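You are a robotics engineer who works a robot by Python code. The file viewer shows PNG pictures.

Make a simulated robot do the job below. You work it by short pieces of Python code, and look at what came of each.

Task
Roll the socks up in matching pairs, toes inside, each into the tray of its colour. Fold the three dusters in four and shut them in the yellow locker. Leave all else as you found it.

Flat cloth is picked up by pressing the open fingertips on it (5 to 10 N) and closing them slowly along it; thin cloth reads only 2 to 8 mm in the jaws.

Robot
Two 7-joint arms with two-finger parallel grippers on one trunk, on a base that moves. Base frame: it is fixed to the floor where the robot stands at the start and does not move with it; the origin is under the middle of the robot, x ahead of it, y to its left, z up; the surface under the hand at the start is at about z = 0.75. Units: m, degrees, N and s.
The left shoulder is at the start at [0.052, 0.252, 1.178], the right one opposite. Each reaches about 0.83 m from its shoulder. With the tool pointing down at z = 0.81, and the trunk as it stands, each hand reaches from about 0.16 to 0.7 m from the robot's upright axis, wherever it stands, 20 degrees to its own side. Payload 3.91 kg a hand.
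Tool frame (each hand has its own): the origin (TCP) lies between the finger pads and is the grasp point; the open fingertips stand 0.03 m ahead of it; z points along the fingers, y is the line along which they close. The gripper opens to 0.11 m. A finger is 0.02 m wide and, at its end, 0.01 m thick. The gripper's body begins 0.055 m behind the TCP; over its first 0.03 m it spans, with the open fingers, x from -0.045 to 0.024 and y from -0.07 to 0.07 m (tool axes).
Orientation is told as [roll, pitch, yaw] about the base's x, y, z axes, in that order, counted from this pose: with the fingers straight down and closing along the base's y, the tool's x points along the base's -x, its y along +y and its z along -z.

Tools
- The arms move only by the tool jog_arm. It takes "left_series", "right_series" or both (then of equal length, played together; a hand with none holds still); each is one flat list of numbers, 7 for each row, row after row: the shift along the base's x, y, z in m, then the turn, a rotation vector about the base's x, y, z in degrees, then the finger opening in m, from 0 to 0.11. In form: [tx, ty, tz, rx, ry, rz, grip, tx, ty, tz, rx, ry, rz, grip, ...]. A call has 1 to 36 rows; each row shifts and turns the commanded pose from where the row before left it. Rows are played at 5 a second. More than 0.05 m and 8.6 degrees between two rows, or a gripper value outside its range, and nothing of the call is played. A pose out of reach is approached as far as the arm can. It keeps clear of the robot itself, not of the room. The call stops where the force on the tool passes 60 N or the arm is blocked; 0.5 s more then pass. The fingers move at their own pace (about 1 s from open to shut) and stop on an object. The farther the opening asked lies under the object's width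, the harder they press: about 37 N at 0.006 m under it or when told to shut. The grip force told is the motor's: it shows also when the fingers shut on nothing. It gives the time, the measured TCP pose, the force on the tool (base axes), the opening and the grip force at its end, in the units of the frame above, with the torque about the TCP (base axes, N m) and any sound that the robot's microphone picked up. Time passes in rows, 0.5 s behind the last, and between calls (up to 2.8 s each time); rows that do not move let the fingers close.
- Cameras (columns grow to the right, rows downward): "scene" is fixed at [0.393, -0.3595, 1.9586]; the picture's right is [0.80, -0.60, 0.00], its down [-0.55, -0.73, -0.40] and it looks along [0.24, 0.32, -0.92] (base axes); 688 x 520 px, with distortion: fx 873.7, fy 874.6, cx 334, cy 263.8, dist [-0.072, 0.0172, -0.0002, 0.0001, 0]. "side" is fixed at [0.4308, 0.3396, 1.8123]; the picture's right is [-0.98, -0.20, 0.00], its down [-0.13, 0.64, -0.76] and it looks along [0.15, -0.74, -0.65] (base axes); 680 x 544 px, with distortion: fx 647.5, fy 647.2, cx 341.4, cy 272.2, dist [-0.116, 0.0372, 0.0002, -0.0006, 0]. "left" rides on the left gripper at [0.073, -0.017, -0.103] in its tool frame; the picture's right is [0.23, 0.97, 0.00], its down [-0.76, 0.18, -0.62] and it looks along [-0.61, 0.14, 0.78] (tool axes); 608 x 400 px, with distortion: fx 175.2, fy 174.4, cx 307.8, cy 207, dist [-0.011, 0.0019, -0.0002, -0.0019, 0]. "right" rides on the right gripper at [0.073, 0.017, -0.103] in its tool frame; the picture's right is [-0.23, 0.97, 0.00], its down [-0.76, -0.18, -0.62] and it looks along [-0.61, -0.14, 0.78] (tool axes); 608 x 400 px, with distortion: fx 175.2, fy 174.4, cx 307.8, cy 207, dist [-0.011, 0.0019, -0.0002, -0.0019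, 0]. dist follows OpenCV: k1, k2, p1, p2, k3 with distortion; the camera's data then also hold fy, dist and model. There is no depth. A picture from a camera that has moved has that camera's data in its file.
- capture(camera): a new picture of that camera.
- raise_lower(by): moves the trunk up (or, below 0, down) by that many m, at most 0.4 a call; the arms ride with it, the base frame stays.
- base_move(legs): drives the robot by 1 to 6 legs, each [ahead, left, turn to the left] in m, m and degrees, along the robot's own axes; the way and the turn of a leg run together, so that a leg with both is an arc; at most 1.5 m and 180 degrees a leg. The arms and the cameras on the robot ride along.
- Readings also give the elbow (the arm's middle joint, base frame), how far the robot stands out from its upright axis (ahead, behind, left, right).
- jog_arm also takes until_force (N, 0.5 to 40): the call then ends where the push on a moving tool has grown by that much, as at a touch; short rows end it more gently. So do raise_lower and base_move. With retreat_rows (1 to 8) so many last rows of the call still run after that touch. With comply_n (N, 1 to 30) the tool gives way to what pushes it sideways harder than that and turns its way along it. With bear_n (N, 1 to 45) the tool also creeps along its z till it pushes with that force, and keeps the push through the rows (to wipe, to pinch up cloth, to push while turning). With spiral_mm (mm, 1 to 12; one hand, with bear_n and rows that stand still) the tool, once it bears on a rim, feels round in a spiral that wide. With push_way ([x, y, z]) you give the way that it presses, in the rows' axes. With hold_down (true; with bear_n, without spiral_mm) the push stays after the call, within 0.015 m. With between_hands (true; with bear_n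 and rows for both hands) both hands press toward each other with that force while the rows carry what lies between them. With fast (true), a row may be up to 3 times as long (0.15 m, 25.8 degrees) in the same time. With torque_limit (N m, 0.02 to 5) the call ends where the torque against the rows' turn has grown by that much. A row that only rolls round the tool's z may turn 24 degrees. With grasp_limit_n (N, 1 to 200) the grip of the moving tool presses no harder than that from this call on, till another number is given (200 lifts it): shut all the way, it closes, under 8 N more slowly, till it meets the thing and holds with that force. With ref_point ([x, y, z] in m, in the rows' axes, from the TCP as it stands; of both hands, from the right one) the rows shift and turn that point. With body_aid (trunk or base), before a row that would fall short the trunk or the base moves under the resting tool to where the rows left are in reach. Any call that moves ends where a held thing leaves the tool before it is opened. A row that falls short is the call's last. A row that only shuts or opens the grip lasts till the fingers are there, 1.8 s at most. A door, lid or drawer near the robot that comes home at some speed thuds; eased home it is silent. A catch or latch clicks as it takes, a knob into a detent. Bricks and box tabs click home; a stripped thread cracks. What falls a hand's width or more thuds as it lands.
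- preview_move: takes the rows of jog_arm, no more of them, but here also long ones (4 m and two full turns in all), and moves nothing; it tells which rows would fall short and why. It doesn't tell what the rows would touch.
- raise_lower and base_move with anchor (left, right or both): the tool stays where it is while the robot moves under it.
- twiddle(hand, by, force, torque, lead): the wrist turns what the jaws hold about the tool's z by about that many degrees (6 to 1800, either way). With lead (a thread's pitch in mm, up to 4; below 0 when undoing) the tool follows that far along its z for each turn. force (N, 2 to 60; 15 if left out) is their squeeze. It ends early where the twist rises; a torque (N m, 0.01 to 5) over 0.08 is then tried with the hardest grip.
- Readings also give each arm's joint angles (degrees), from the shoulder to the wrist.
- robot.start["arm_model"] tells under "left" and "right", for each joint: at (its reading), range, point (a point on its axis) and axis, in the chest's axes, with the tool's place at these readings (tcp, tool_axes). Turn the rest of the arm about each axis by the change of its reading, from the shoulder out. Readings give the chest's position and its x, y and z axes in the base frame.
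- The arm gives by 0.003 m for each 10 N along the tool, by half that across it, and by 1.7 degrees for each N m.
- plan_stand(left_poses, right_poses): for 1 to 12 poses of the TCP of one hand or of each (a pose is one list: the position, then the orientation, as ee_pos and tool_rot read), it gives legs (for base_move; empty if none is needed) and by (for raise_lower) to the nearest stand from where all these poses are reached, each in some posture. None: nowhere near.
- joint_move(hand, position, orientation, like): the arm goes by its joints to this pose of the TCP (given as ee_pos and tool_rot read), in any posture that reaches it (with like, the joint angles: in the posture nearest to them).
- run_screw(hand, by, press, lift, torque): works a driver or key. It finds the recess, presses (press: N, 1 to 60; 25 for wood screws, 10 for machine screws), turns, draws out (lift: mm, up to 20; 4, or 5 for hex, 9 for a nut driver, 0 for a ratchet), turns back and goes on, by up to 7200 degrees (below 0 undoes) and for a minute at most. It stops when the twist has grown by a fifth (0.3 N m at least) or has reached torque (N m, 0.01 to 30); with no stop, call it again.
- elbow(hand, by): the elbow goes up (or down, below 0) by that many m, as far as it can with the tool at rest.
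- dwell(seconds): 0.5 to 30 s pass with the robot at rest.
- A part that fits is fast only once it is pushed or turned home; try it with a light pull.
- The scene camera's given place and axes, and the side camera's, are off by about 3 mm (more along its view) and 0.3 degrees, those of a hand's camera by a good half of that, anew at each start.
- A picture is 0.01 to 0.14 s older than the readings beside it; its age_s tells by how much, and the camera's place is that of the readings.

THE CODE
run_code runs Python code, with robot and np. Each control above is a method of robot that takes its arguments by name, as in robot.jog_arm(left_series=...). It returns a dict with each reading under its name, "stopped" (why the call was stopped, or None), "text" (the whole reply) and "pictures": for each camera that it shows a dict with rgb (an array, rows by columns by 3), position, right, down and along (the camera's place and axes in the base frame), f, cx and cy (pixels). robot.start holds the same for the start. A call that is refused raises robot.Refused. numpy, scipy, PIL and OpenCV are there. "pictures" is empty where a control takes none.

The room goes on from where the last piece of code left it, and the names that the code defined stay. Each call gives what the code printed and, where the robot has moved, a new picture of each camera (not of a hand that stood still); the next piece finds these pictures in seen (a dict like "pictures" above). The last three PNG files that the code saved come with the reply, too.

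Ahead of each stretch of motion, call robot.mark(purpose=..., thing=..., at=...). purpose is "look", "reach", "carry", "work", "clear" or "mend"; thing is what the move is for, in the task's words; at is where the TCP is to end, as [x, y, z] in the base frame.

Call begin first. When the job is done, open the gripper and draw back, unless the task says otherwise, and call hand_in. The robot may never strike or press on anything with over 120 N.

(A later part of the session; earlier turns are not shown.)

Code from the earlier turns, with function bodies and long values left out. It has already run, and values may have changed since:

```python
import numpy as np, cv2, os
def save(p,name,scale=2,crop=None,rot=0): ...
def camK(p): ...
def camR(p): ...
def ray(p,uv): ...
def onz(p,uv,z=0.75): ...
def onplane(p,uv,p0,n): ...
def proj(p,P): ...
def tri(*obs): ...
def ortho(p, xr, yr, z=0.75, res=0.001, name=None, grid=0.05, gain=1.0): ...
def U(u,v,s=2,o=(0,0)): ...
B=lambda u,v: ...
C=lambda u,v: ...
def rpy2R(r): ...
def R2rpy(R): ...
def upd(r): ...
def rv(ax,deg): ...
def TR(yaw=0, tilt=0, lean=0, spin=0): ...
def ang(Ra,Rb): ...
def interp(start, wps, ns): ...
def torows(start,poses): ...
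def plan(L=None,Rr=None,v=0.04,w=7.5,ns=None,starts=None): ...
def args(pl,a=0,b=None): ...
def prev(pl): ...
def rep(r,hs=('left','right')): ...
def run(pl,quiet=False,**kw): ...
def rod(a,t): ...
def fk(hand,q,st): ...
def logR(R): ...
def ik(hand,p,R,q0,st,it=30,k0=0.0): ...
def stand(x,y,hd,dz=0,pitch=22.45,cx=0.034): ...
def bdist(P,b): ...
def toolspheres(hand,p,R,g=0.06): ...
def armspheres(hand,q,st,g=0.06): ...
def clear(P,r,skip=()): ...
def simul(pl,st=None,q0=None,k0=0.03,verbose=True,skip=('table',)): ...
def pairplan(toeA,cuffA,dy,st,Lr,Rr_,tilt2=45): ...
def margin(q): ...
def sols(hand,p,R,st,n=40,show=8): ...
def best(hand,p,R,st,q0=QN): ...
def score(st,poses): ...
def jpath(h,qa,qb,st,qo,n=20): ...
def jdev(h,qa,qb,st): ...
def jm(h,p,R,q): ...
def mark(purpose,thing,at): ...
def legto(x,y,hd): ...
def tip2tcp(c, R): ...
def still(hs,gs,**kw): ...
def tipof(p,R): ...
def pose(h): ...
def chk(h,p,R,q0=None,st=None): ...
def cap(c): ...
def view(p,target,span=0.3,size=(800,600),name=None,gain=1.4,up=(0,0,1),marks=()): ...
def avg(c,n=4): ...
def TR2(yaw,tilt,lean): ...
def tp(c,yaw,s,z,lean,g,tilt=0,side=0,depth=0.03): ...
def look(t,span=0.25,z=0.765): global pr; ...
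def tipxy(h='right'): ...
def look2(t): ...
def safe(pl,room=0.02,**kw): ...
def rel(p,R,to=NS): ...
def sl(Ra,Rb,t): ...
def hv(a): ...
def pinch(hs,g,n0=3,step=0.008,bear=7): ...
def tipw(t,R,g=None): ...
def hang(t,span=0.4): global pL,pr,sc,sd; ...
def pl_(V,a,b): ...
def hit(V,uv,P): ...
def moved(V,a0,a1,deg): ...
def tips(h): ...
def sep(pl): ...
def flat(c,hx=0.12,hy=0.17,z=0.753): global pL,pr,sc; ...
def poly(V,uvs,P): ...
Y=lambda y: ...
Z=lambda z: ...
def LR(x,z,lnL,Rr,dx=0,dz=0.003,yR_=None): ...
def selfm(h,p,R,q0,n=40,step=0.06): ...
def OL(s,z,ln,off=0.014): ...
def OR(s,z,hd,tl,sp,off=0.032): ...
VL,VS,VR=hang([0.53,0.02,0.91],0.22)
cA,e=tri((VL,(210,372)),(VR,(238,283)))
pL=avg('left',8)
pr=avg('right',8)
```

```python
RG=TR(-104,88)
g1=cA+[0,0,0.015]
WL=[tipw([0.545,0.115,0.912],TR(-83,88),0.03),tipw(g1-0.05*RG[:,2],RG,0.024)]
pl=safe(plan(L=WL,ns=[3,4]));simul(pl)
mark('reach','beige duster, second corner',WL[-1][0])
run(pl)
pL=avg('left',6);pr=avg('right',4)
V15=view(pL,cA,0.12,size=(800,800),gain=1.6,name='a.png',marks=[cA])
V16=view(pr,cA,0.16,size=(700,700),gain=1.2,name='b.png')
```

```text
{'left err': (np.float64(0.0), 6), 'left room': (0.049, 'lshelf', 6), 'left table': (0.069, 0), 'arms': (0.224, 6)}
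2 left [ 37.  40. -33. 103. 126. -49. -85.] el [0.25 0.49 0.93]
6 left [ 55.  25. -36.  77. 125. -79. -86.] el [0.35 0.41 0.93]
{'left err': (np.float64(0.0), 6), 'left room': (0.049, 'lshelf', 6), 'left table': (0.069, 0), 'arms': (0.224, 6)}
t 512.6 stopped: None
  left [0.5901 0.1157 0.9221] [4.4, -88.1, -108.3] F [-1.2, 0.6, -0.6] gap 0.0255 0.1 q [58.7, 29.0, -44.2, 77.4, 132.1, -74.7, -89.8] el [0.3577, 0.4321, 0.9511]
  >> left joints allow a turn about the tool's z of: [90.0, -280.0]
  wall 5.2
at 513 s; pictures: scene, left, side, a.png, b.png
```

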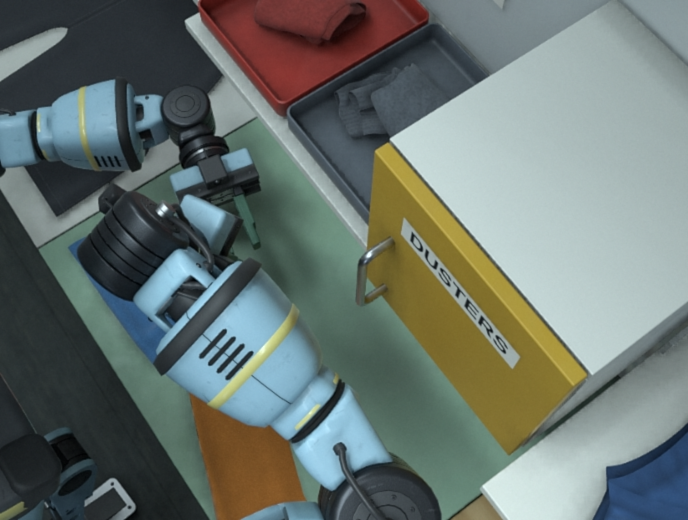

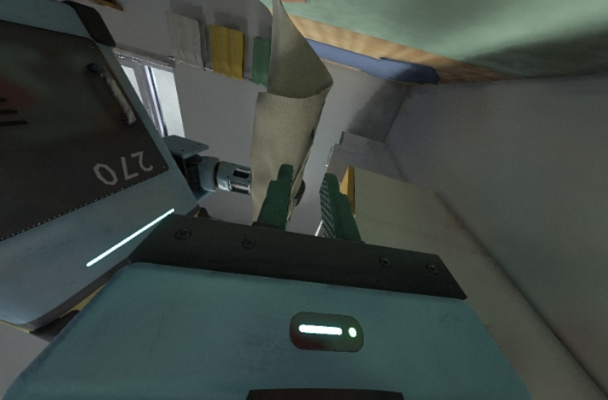

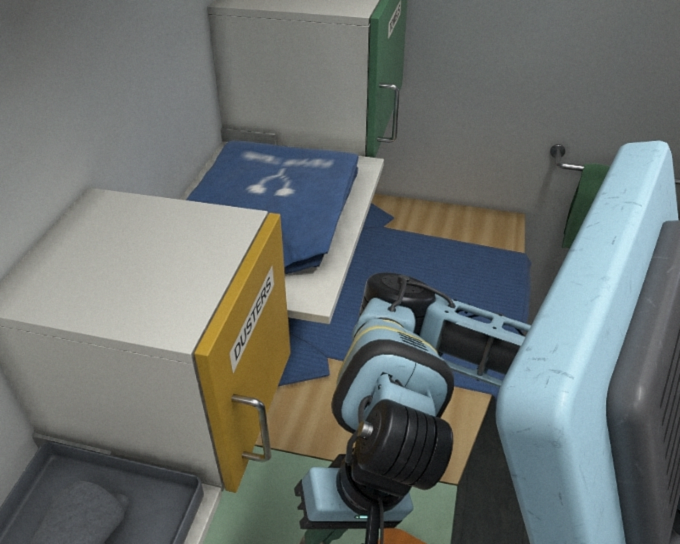

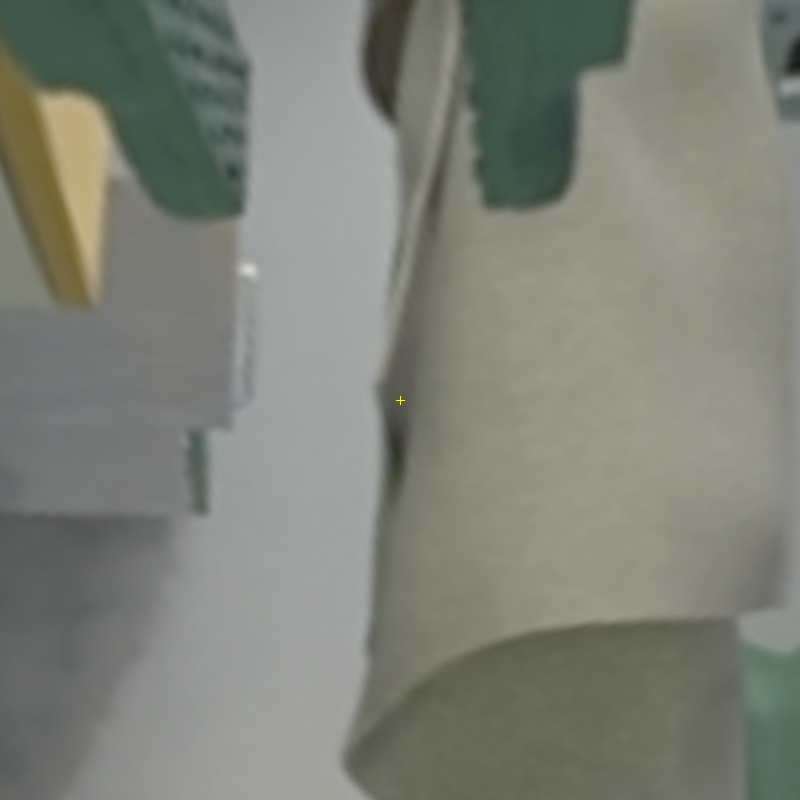

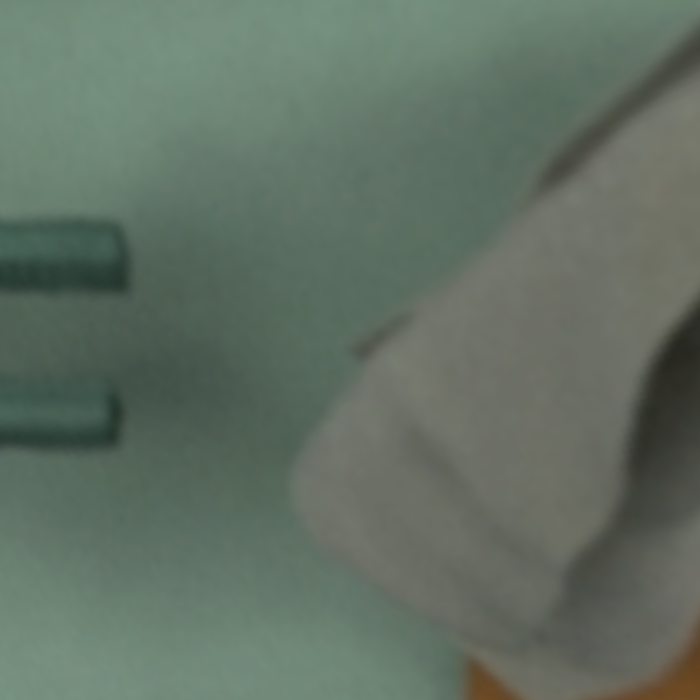

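```python
cA,e=tri((VL,(210,372)),(V15,(378,388)),(V16,(352,352)));print('A',cA,e)
cA2,e=tri((V15,(378,388)),(V16,(352,352)));print('A',cA2,e)
p,R=pose('left');t=tips('left')
print('A in tool',((cA-t)@R).round(4),((cA2-t)@R).round(4))
for s in(1,-1):
    for dx in(-0.01,0.01):
        q=t+s*0.01275*R[:,1]+dx*R[:,0];print(s,dx,proj(V15,q).round(),proj(V16,q).round())
def onpl(V,uv,o,nn):
    d=ray(V,uv);c=np.array(V['position']);return c+d*((o-c)@nn)/(d@nn)
for uv,dz in(((378,388),0),((402,300),0.002),((425,210),0.004),((412,400),0),((428,300),0.002),((345,765),-0.02)):
    print(uv,((onpl(V15,uv,cA2+dz*R[:,2],R[:,2])-t)@R).round(4))
```

```text
A [0.5718 0.0372 0.9047] [0.0004, 0.0022, 0.002]
A [0.5718 0.0373 0.9051] [0.0021, 0.0021]
A in tool [0.0147 0.0011 0.0511] [0.0143 0.001  0.051 ]
1 -0.01 [255.  71.] [116. 250.]
1 0.01 [248. 225.] [126. 284.]
-1 -0.01 [469.  62.] [109. 362.]
-1 0.01 [471. 218.] [120. 391.]
(378, 388) [0.0136 0.003  0.051 ]
(402, 300) [-0.0014 -0.0004  0.053 ]
(425, 210) [-0.0175 -0.0038  0.055 ]
(412, 400) [ 0.0156 -0.0021  0.051 ]
(428, 300) [-0.0012 -0.0044  0.053 ]
(345, 765) [0.0687 0.0045 0.031 ]
at 513 s; pictures: none, as the robot has not moved
```

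```python
RG2=TR(-104,88,0,-12);print((R.T@RG2).round(2))
gA=t+R@np.array([0.001,0.0075,0.0])
WL=[tipw(gA+0.036*R[:,2],RG2,0.02),tipw(gA+0.066*R[:,2],RG2,0.02)]
pl=safe(plan(L=WL,ns=[3,5]))
mark('reach','beige duster, second corner',WL[-1][0]+0.012*R[:,2])
run(pl)
pL=avg('left',5);pr=avg('right',4)
V17=view(pL,cA,0.09,size=(800,800),gain=1.6,name='a.png',marks=[cA])
V18=view(pr,cA,0.12,size=(700,700),gain=1.2,name='b.png',marks=[cA])
```

```text
[[ 0.98 -0.21  0.  ]
 [ 0.21  0.98 -0.  ]
 [-0.    0.    1.  ]]
{'left err': (np.float64(0.0), 7), 'left room': (0.051, 'shelf', 2), 'left table': (0.078, 4), 'arms': (0.199, 7)}
t 514.9 stopped: None
  left [0.5819 0.0494 0.9186] [80.9, -78.1, 174.7] F [-0.9, 0.7, -0.5] gap 0.0196 0.2 q [58.4, 22.2, -45.7, 78.2, 126.7, -69.3, -98.8] el [0.365, 0.3939, 0.9371]
  >> left joints allow a turn about the tool's z of: [80.0, -290.0]
  wall 4.9
at 515 s; pictures: scene, left, side, a.png, b.png
```

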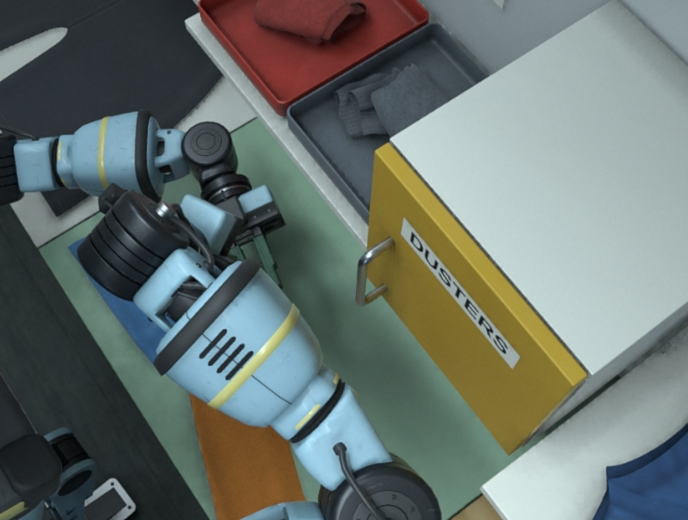

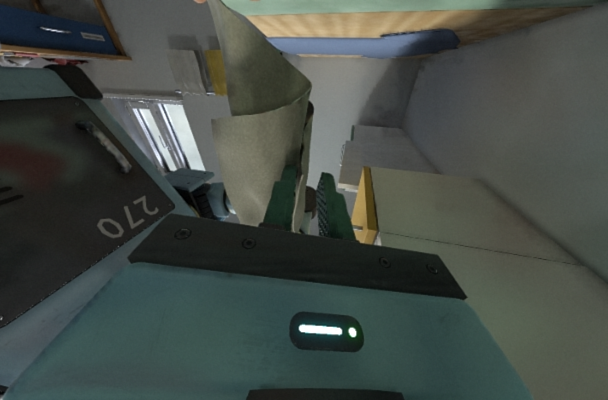

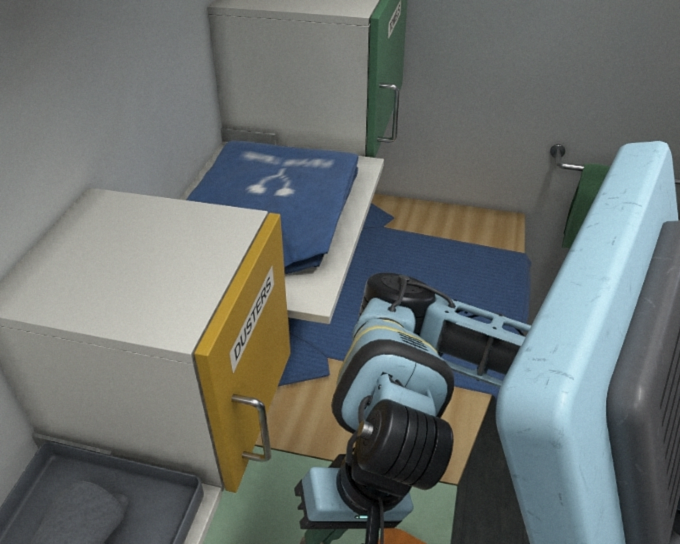

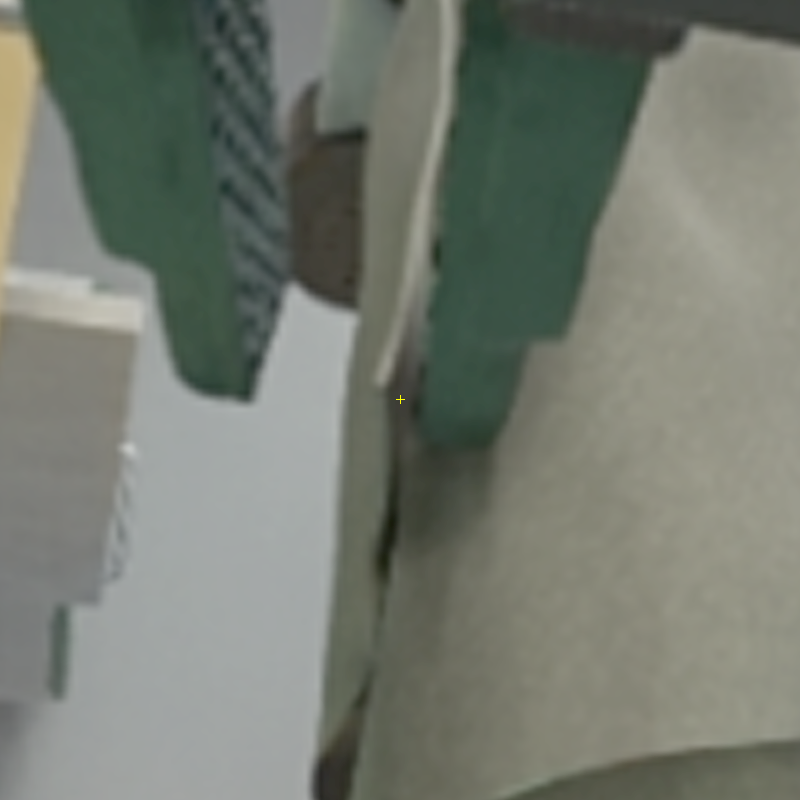

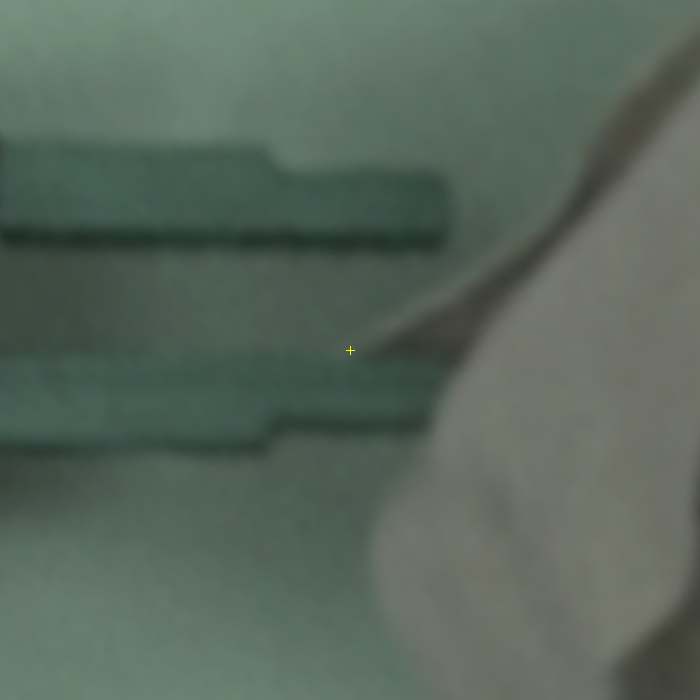

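```python
p,R=pose('left')
run(plan(L=[(p+0.012*R[:,2],R,0.02),(None,None,0.008),(None,None,0),(None,None,0)],ns=[3,1,1,1]))
pL=avg('left',4);pr=avg('right',4)
V17=view(pL,cA,0.09,size=(700,700),gain=1.6,name='a.png')
V18=view(pr,cA,0.12,size=(700,700),gain=1.2,name='b.png')
print(tips('left'),tips('right'),np.linalg.norm(tips('left')-tips('right')))
```

```text
t 516.8 stopped: None
  left [0.5788 0.0384 0.918 ] [79.7, -78.0, 175.9] F [-0.8, 0.6, -0.7] gap 0.002 37.6 q [58.3, 21.2, -46.2, 78.7, 125.6, -68.2, -98.3] el [0.3647, 0.389, 0.935]
  >> left joints allow a turn about the tool's z of: [80.0, -290.0]
  wall 4.8
[0.57145622 0.00933412 0.91688475] [ 5.29916504e-01 -1.29084827e-04  1.09993393e+00] 0.18794175828635618
at 517 s; pictures: scene, left, side, a.png, b.png
```

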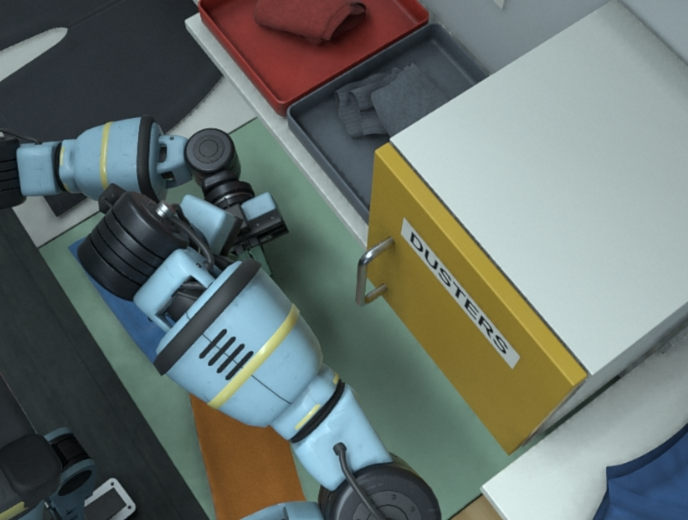

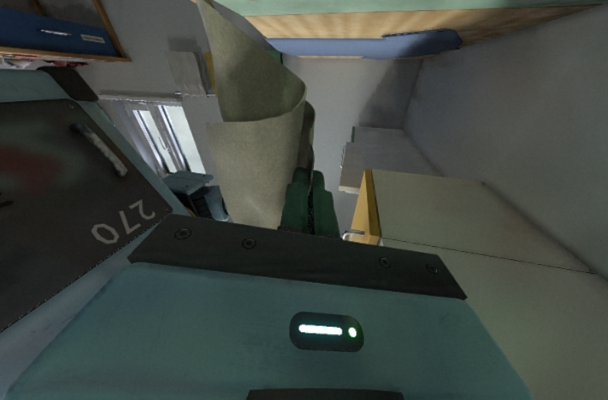

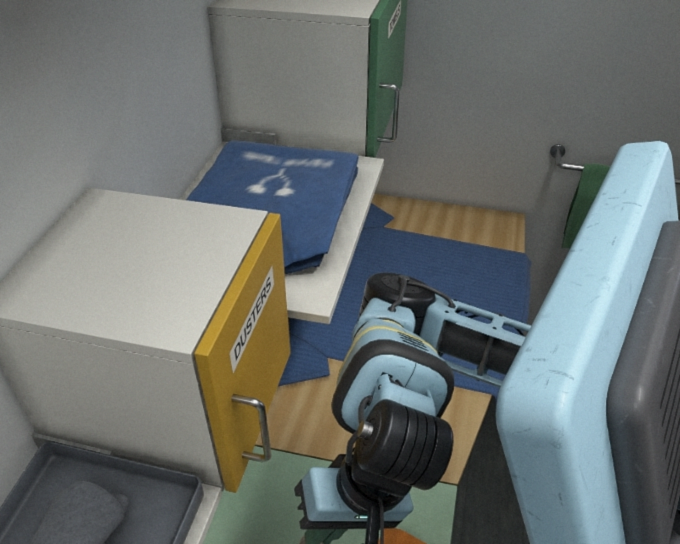

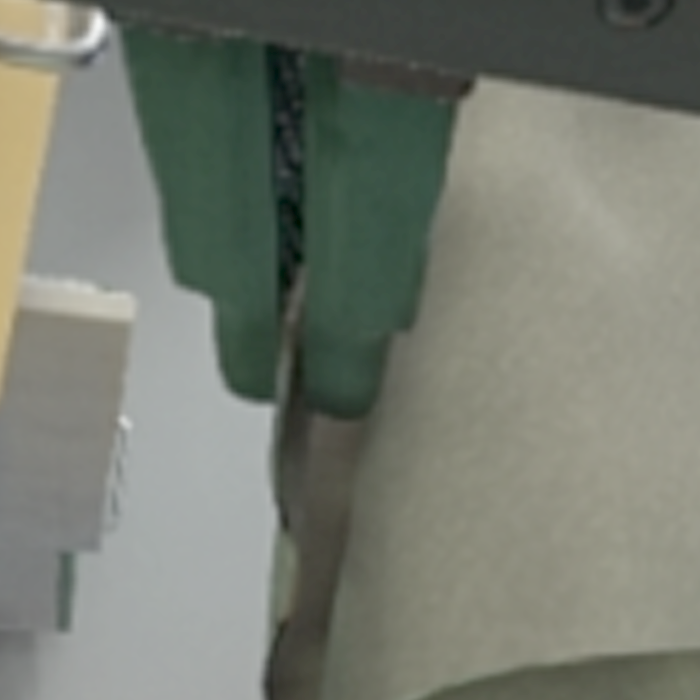

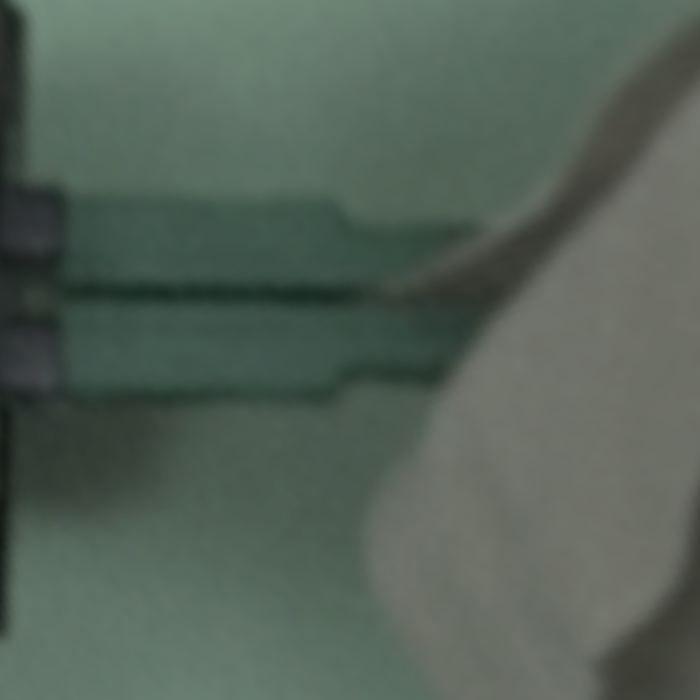

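```python
WR=[tipw([0.535,0.005,1.10],TR(40,28,0,-55),0),tipw([0.545,0.02,1.065],TR(66,36,0,-27),0),tipw([0.56,0.045,1.005],TR2(88,43,-10),0)]
WL=[tipw([0.565,0.085,0.945],TR(-99,74,0,-6),0),tipw([0.562,0.175,0.975],TR(-94,52),0),tipw([0.56,0.237,1.005],TR2(-90,26,10),0)]
pl=plan(L=WL,Rr=WR,w=8.2);print(pl['ns']);simul(pl);print(sep(pl))
r=robot.preview_move(**args(pl,0,36));print(r['text'][:300])
```

```text
[7, 7, 7]
6 left [ 57.  34. -40.  97. 114. -67. -75.] el [0.34 0.46 0.96]
6 right [116.  30. -71. 125.  81. -89. 109.] el [ 0.46 -0.36  1.21]
13 left [ 65.  49. -39. 109. 105. -75. -50.] el [0.34 0.53 1.02]
13 right [106.  36. -71. 123.  82. -72.  48.] el [ 0.45 -0.39  1.16]
20 left [ 78.  56. -45. 121.  89. -86. -35.] el [0.34 0.55 1.08]
20 right [ 94.  37. -72. 118.  80. -59. -14.] el [ 0.43 -0.39  1.1 ]
{'left err': (np.float64(0.0), 20), 'left room': (0.025, 'shelf', 6), 'left table': (0.086, 0), 'right err': (np.float64(0.0), 20), 'right room': (0.03, 'handle', 20), 'right table': (0.282, 20), 'arms': (0.188, 3)}
[0.185, 0.182, 0.18, 0.178, 0.177, 0.177, 0.177, 0.178, 0.178, 0.178, 0.178, 0.178, 0.179, 0.18, 0.182, 0.183, 0.184, 0.186, 0.188, 0.19, 0.192]
every row is in reach
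at 517 s; pictures: scene, side
```

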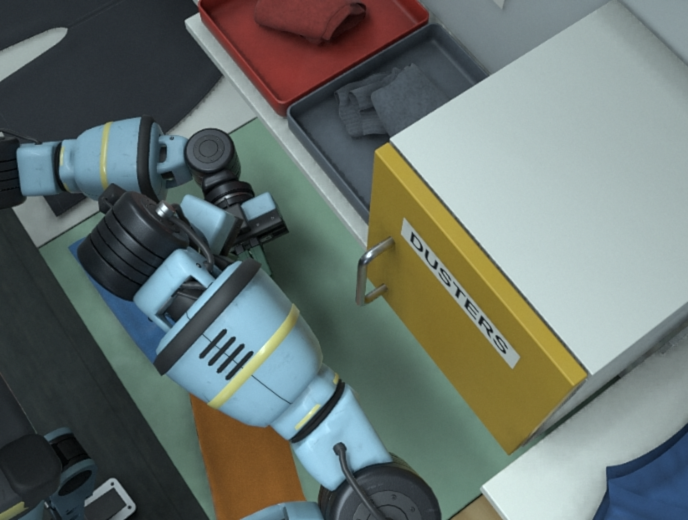

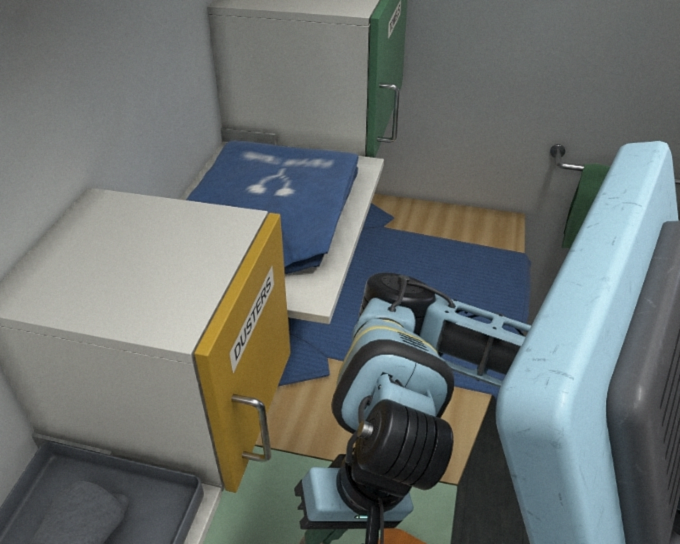

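```python
WR=[tipw([0.53,0.005,1.10],TR(40,28,0,-55),0),tipw([0.54,0.02,1.065],TR(66,36,0,-27),0),tipw([0.555,0.047,1.005],TR2(88,43,-10),0)]
WL=[tipw([0.553,0.085,0.945],TR(-98,74,0,-6),0),tipw([0.552,0.175,0.975],TR(-93,52),0),tipw([0.555,0.237,1.005],TR2(-90,26,10),0)]
pl=safe(plan(L=WL,Rr=WR,w=8.2));print(sep(pl))
mark('work','beige duster, spreading',WL[-1][0])
run(pl)
for i in range(4): cap('scene')
VL,VS,VR=hang([0.555,0.14,0.90],0.36)
```

```text
{'left err': (np.float64(0.0), 20), 'left room': (0.04, 'shelf', 4), 'left table': (0.086, 0), 'right err': (np.float64(0.0), 20), 'right room': (0.035, 'handle', 17), 'right table': (0.282, 20), 'arms': (0.187, 2)}
[0.184, 0.181, 0.179, 0.177, 0.176, 0.175, 0.176, 0.177, 0.177, 0.177, 0.177, 0.177, 0.178, 0.18, 0.181, 0.183, 0.184, 0.185, 0.187, 0.188, 0.19]
t 521.9 stopped: None
  left [0.5506 0.2495 1.032 ] [11.2, -25.6, -95.1] F [-0.3, -0.8, 0.0] gap 0.002 36.8 q [85.1, 59.9, -53.6, 122.1, 91.3, -80.4, -34.9] el [0.337, 0.5639, 1.1098]
  right [0.5503 0.0267 1.0265] [-13.3, -42.3, 96.8] F [1.8, -0.9, 1.6] gap 0.002 37.2 q [94.6, 36.7, -72.8, 118.7, 79.5, -58.3, -12.6] el [0.4339, -0.3918, 1.103]
  >> left joints allow a turn about the tool's z of: [130.0, -200.0]
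  >> right joints allow a turn about the tool's z of: [190.0, -160.0]
  wall 19.8
at 522 s; pictures: scene, right, left, side, a.png, c.png, b.png
```

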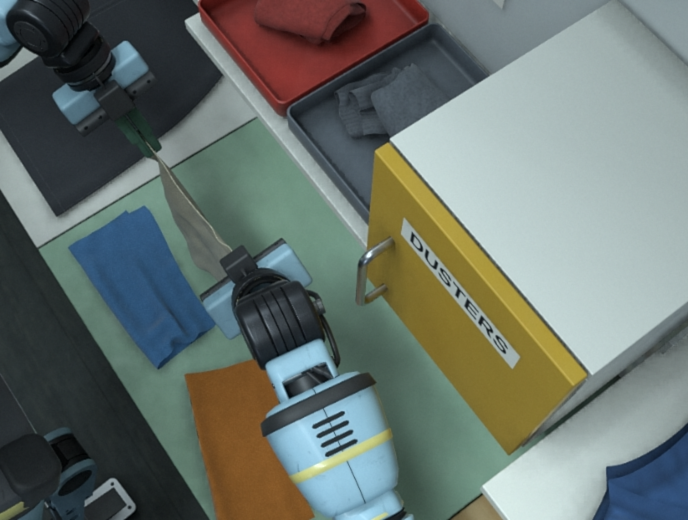

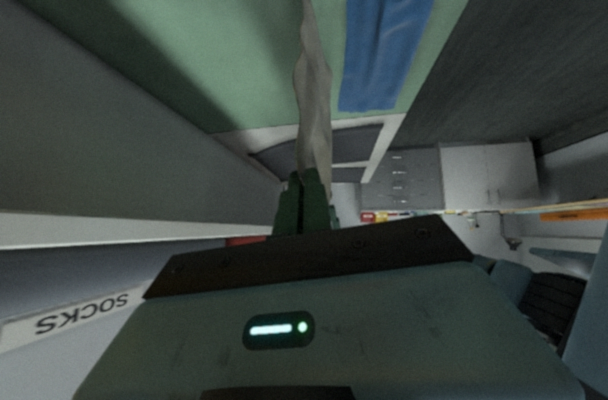

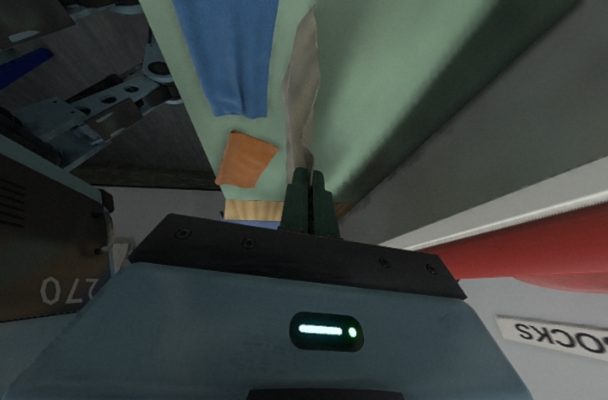

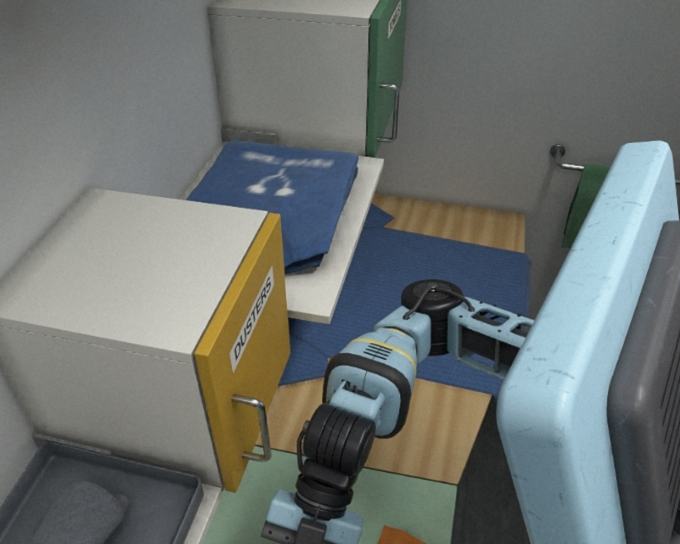

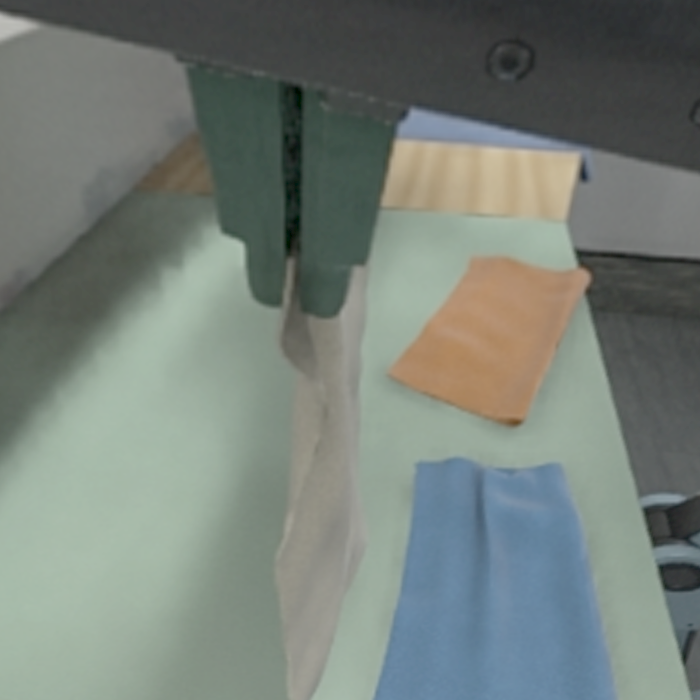

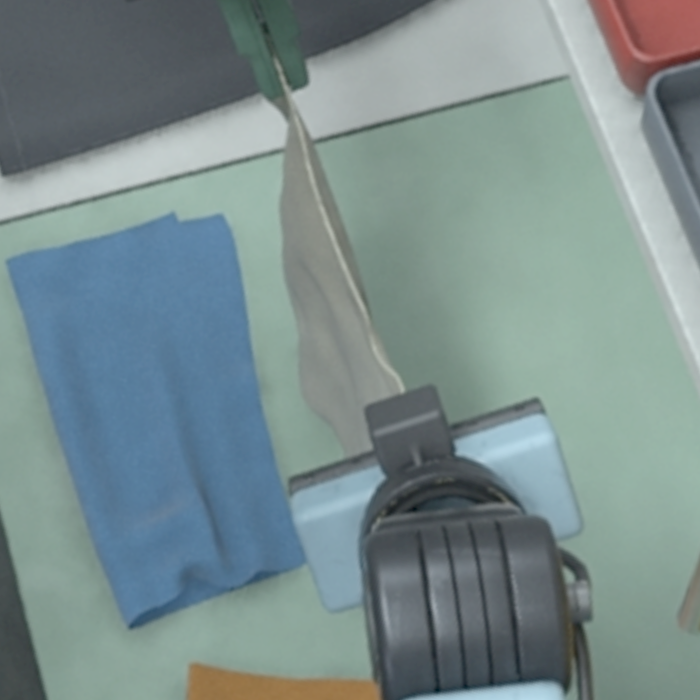

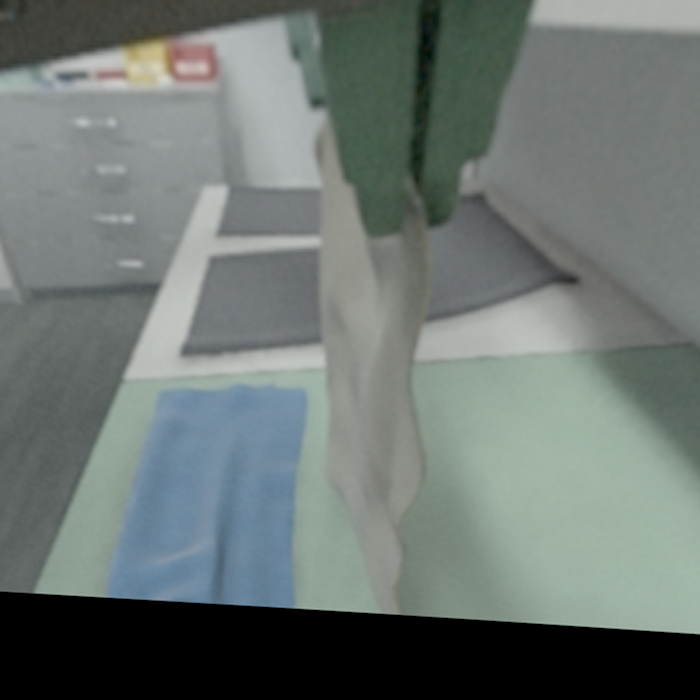

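```python
pL=avg('left',5);pr=avg('right',5);sc=avg('scene',3);sd=avg('side',3)
Va=view(pL,[0.555,0.16,0.80],0.34,size=(600,900),gain=1.8,name='a.png',up=(0,-1,0))
Vb=view(pr,[0.555,0.05,0.96],0.12,size=(700,800),gain=2.0,name='b.png')
VS=view(sc,[0.555,0.14,0.88],0.24,size=(700,800),gain=1.6,name='c.png')
print(tips('left'),tips('right'))
for z in(0.775,0.785,0.795): print(z,onz(pL,(314,7),z).round(3))
```

```text
[0.55527361 0.23631665 1.00546028] [0.55482644 0.04702779 1.0049062 ]
0.775 [0.572 0.273 0.775]
0.785 [0.571 0.276 0.785]
0.795 [0.569 0.278 0.795]
at 523 s; pictures: a.png, b.png, c.png
```

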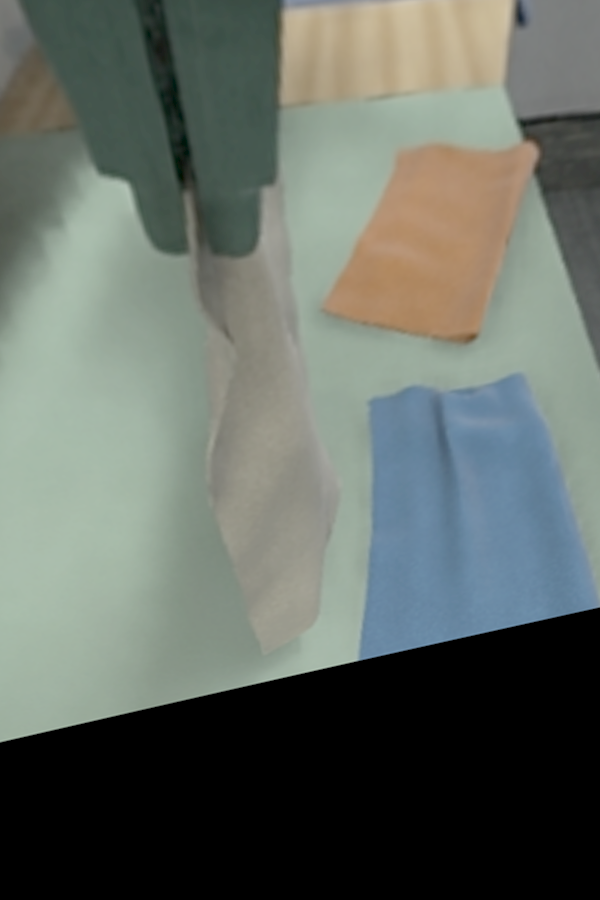

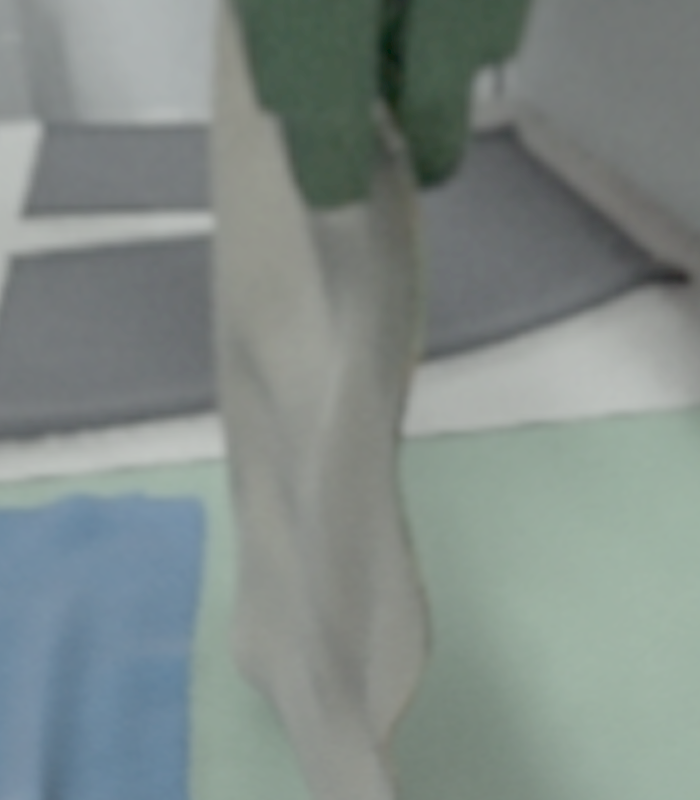

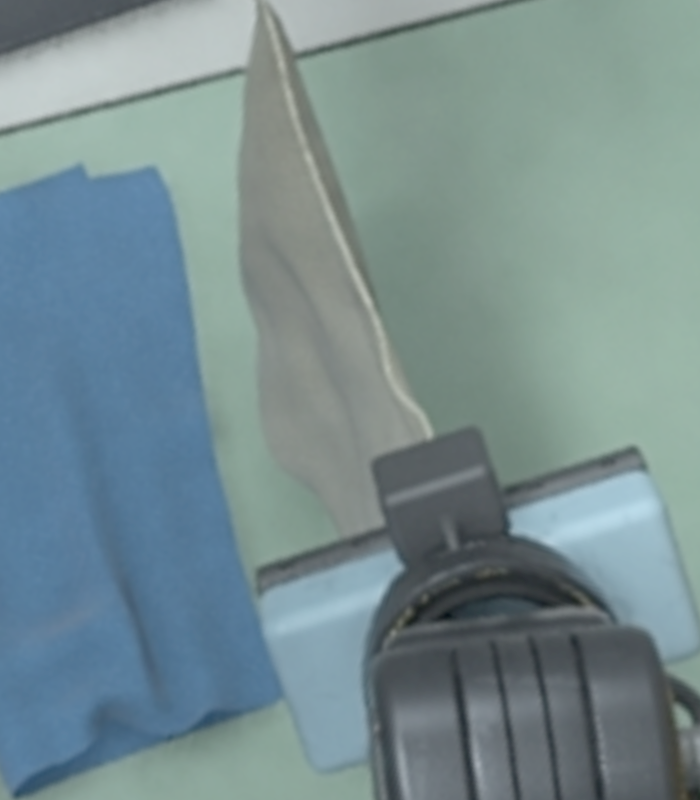

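```python
yL,yR=0.24,0.041
def LR(x,z,lnL,lnR,tR=43,dz=0.015,dx=0,tL=26): return tipw([x,yL,z],TR2(-90,tL,lnL),0),tipw([x+dx,yR,z+dz],TR2(90,tR,-lnR),0)
seq=[LR(0.563,0.972,13,15),LR(0.61,0.952,24,28,46),LR(0.66,0.902,33,38,50),LR(0.708,0.848,38,42,52)]
pl=plan(L=[s[0] for s in seq],Rr=[s[1] for s in seq],ns=[3,4,4,4]);simul(pl);print(sep(pl))
r=robot.preview_move(**args(pl,0,36));print(r['text'][:300])
```

```text
2 left [ 80.  61. -55. 123.  85. -75. -37.] el [0.33 0.57 1.1 ]
2 right [ 91.  38. -73. 119.  75. -56. -18.] el [ 0.43 -0.4   1.09]
6 left [ 76.  59. -55. 120.  74. -66. -42.] el [0.33 0.56 1.08]
6 right [ 85.  38. -72. 114.  65. -47. -28.] el [ 0.42 -0.4   1.06]
10 left [ 70.  55. -56. 112.  62. -55. -48.] el [0.33 0.55 1.05]
10 right [ 79.  36. -73. 103.  64. -33. -46.] el [ 0.41 -0.39  1.03]
14 left [ 66.  49. -57.  99.  58. -45. -56.] el [0.34 0.52 1.02]
14 right [ 77.  30. -74.  85.  83. -23. -74.] el [ 0.41 -0.36  1.01]
{'left err': (np.float64(0.0), 14), 'left room': (0.011, 'shelf', 9), 'left table': (0.115, 14), 'right err': (np.float64(0.0), 14), 'right room': (0.001, 'locker', 8), 'right table': (0.1, 14), 'arms': (0.205, 0)}
[0.194, 0.198, 0.2, 0.2, 0.2, 0.2, 0.2, 0.2, 0.2, 0.2, 0.2, 0.2, 0.2, 0.2, 0.2]
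every row is in reach
at 523 s; pictures: scene, side
```

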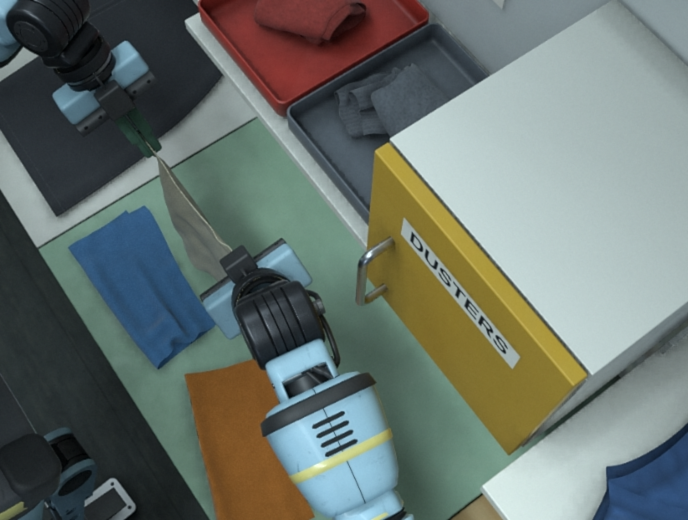

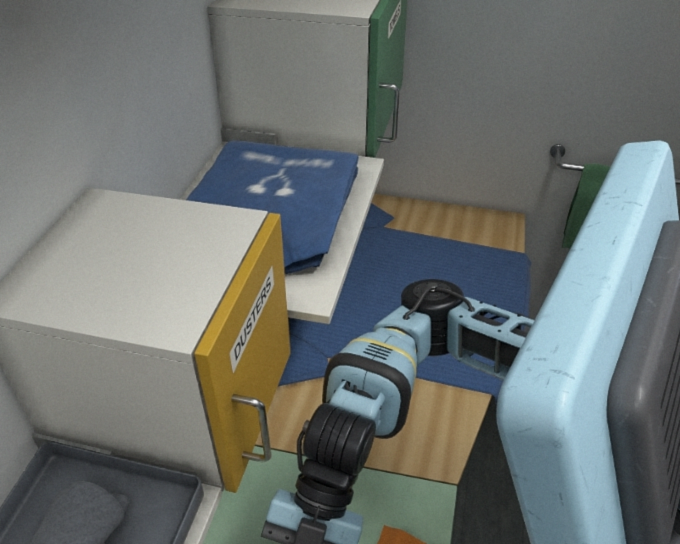

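```python
yL,yR=0.255,0.056
seq=[LR(0.558,0.972,18,20,46),LR(0.60,0.950,36,38,50),LR(0.648,0.898,45,48,54),LR(0.70,0.846,46,50,55)]
pl=plan(L=[s[0] for s in seq],Rr=[s[1] for s in seq],ns=[3,4,4,4]);simul(pl);print(sep(pl))
r=robot.preview_move(**args(pl,0,36));print(r['text'][:300])
```

```text
2 left [ 77.  66. -53. 127.  83. -70. -39.] el [0.3  0.58 1.1 ]
2 right [ 89.  37. -73. 121.  68. -52. -17.] el [ 0.42 -0.4   1.08]
6 left [ 68.  67. -53. 128.  62. -54. -40.] el [0.28 0.58 1.09]
6 right [ 82.  38. -73. 118.  51. -40. -27.] el [ 0.41 -0.4   1.05]
10 left [ 61.  61. -55. 118.  47. -42. -43.] el [0.29 0.57 1.05]
10 right [ 78.  36. -78. 104.  52. -21. -43.] el [ 0.4  -0.39  1.03]
14 left [ 62.  53. -58. 103.  49. -35. -53.] el [0.32 0.54 1.02]
14 right [  94.   29. -105.   86.   73.    3.  -54.] el [ 0.45 -0.35  1.08]
{'left err': (np.float64(0.0), 14), 'left room': (0.042, 'shelf', 10), 'left table': (0.099, 14), 'right err': (np.float64(0.0), 14), 'right room': (0.024, 'locker', 8), 'right table': (0.084, 14), 'arms': (0.206, 0)}
[0.194, 0.198, 0.2, 0.199, 0.199, 0.2, 0.2, 0.2, 0.2, 0.2, 0.2, 0.2, 0.2, 0.2, 0.2]
every row is in reach
at 523 s; pictures: scene, side
```

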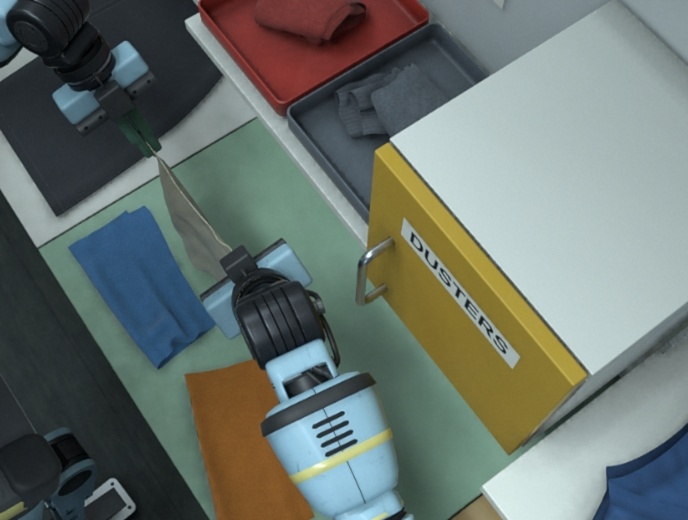

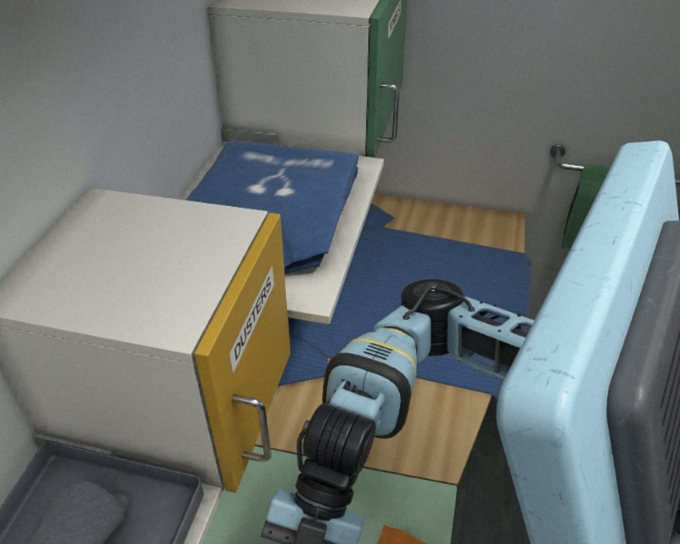

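```python
pl=safe(plan(L=[s[0] for s in seq[:3]],Rr=[s[1] for s in seq[:3]],ns=[3,4,4]))
mark('work','beige duster, first fold',seq[2][1][0])
run(pl)
flat([0.62,0.15],0.12,0.17)
```

```text
{'left err': (np.float64(0.0), 10), 'left room': (0.042, 'shelf', 10), 'left table': (0.153, 10), 'right err': (np.float64(0.0), 10), 'right room': (0.024, 'locker', 8), 'right table': (0.14, 10), 'arms': (0.206, 0)}
t 525.9 stopped: None
  left [0.6283 0.2673 0.9171] [48.1, -18.1, -109.0] F [-1.2, -6.4, 0.9] gap 0.002 36.2 q [64.1, 62.2, -58.9, 118.5, 46.7, -40.7, -41.2] el [0.292, 0.5709, 1.0579]
  right [0.6344 0.033  0.9254] [-62.5, -32.4, 136.0] F [1.9, 2.1, 1.8] gap 0.002 36.8 q [81.3, 36.8, -82.2, 104.4, 48.3, -19.1, -37.9] el [0.4069, -0.391, 1.0379]
  >> left joints allow a turn about the tool's z of: [200.0, -280.0]
  >> right joints allow a turn about the tool's z of: [270.0, -280.0]
  wall 11.7
at 526 s; pictures: scene, right, left, side, a.png, b.png, c.png
```

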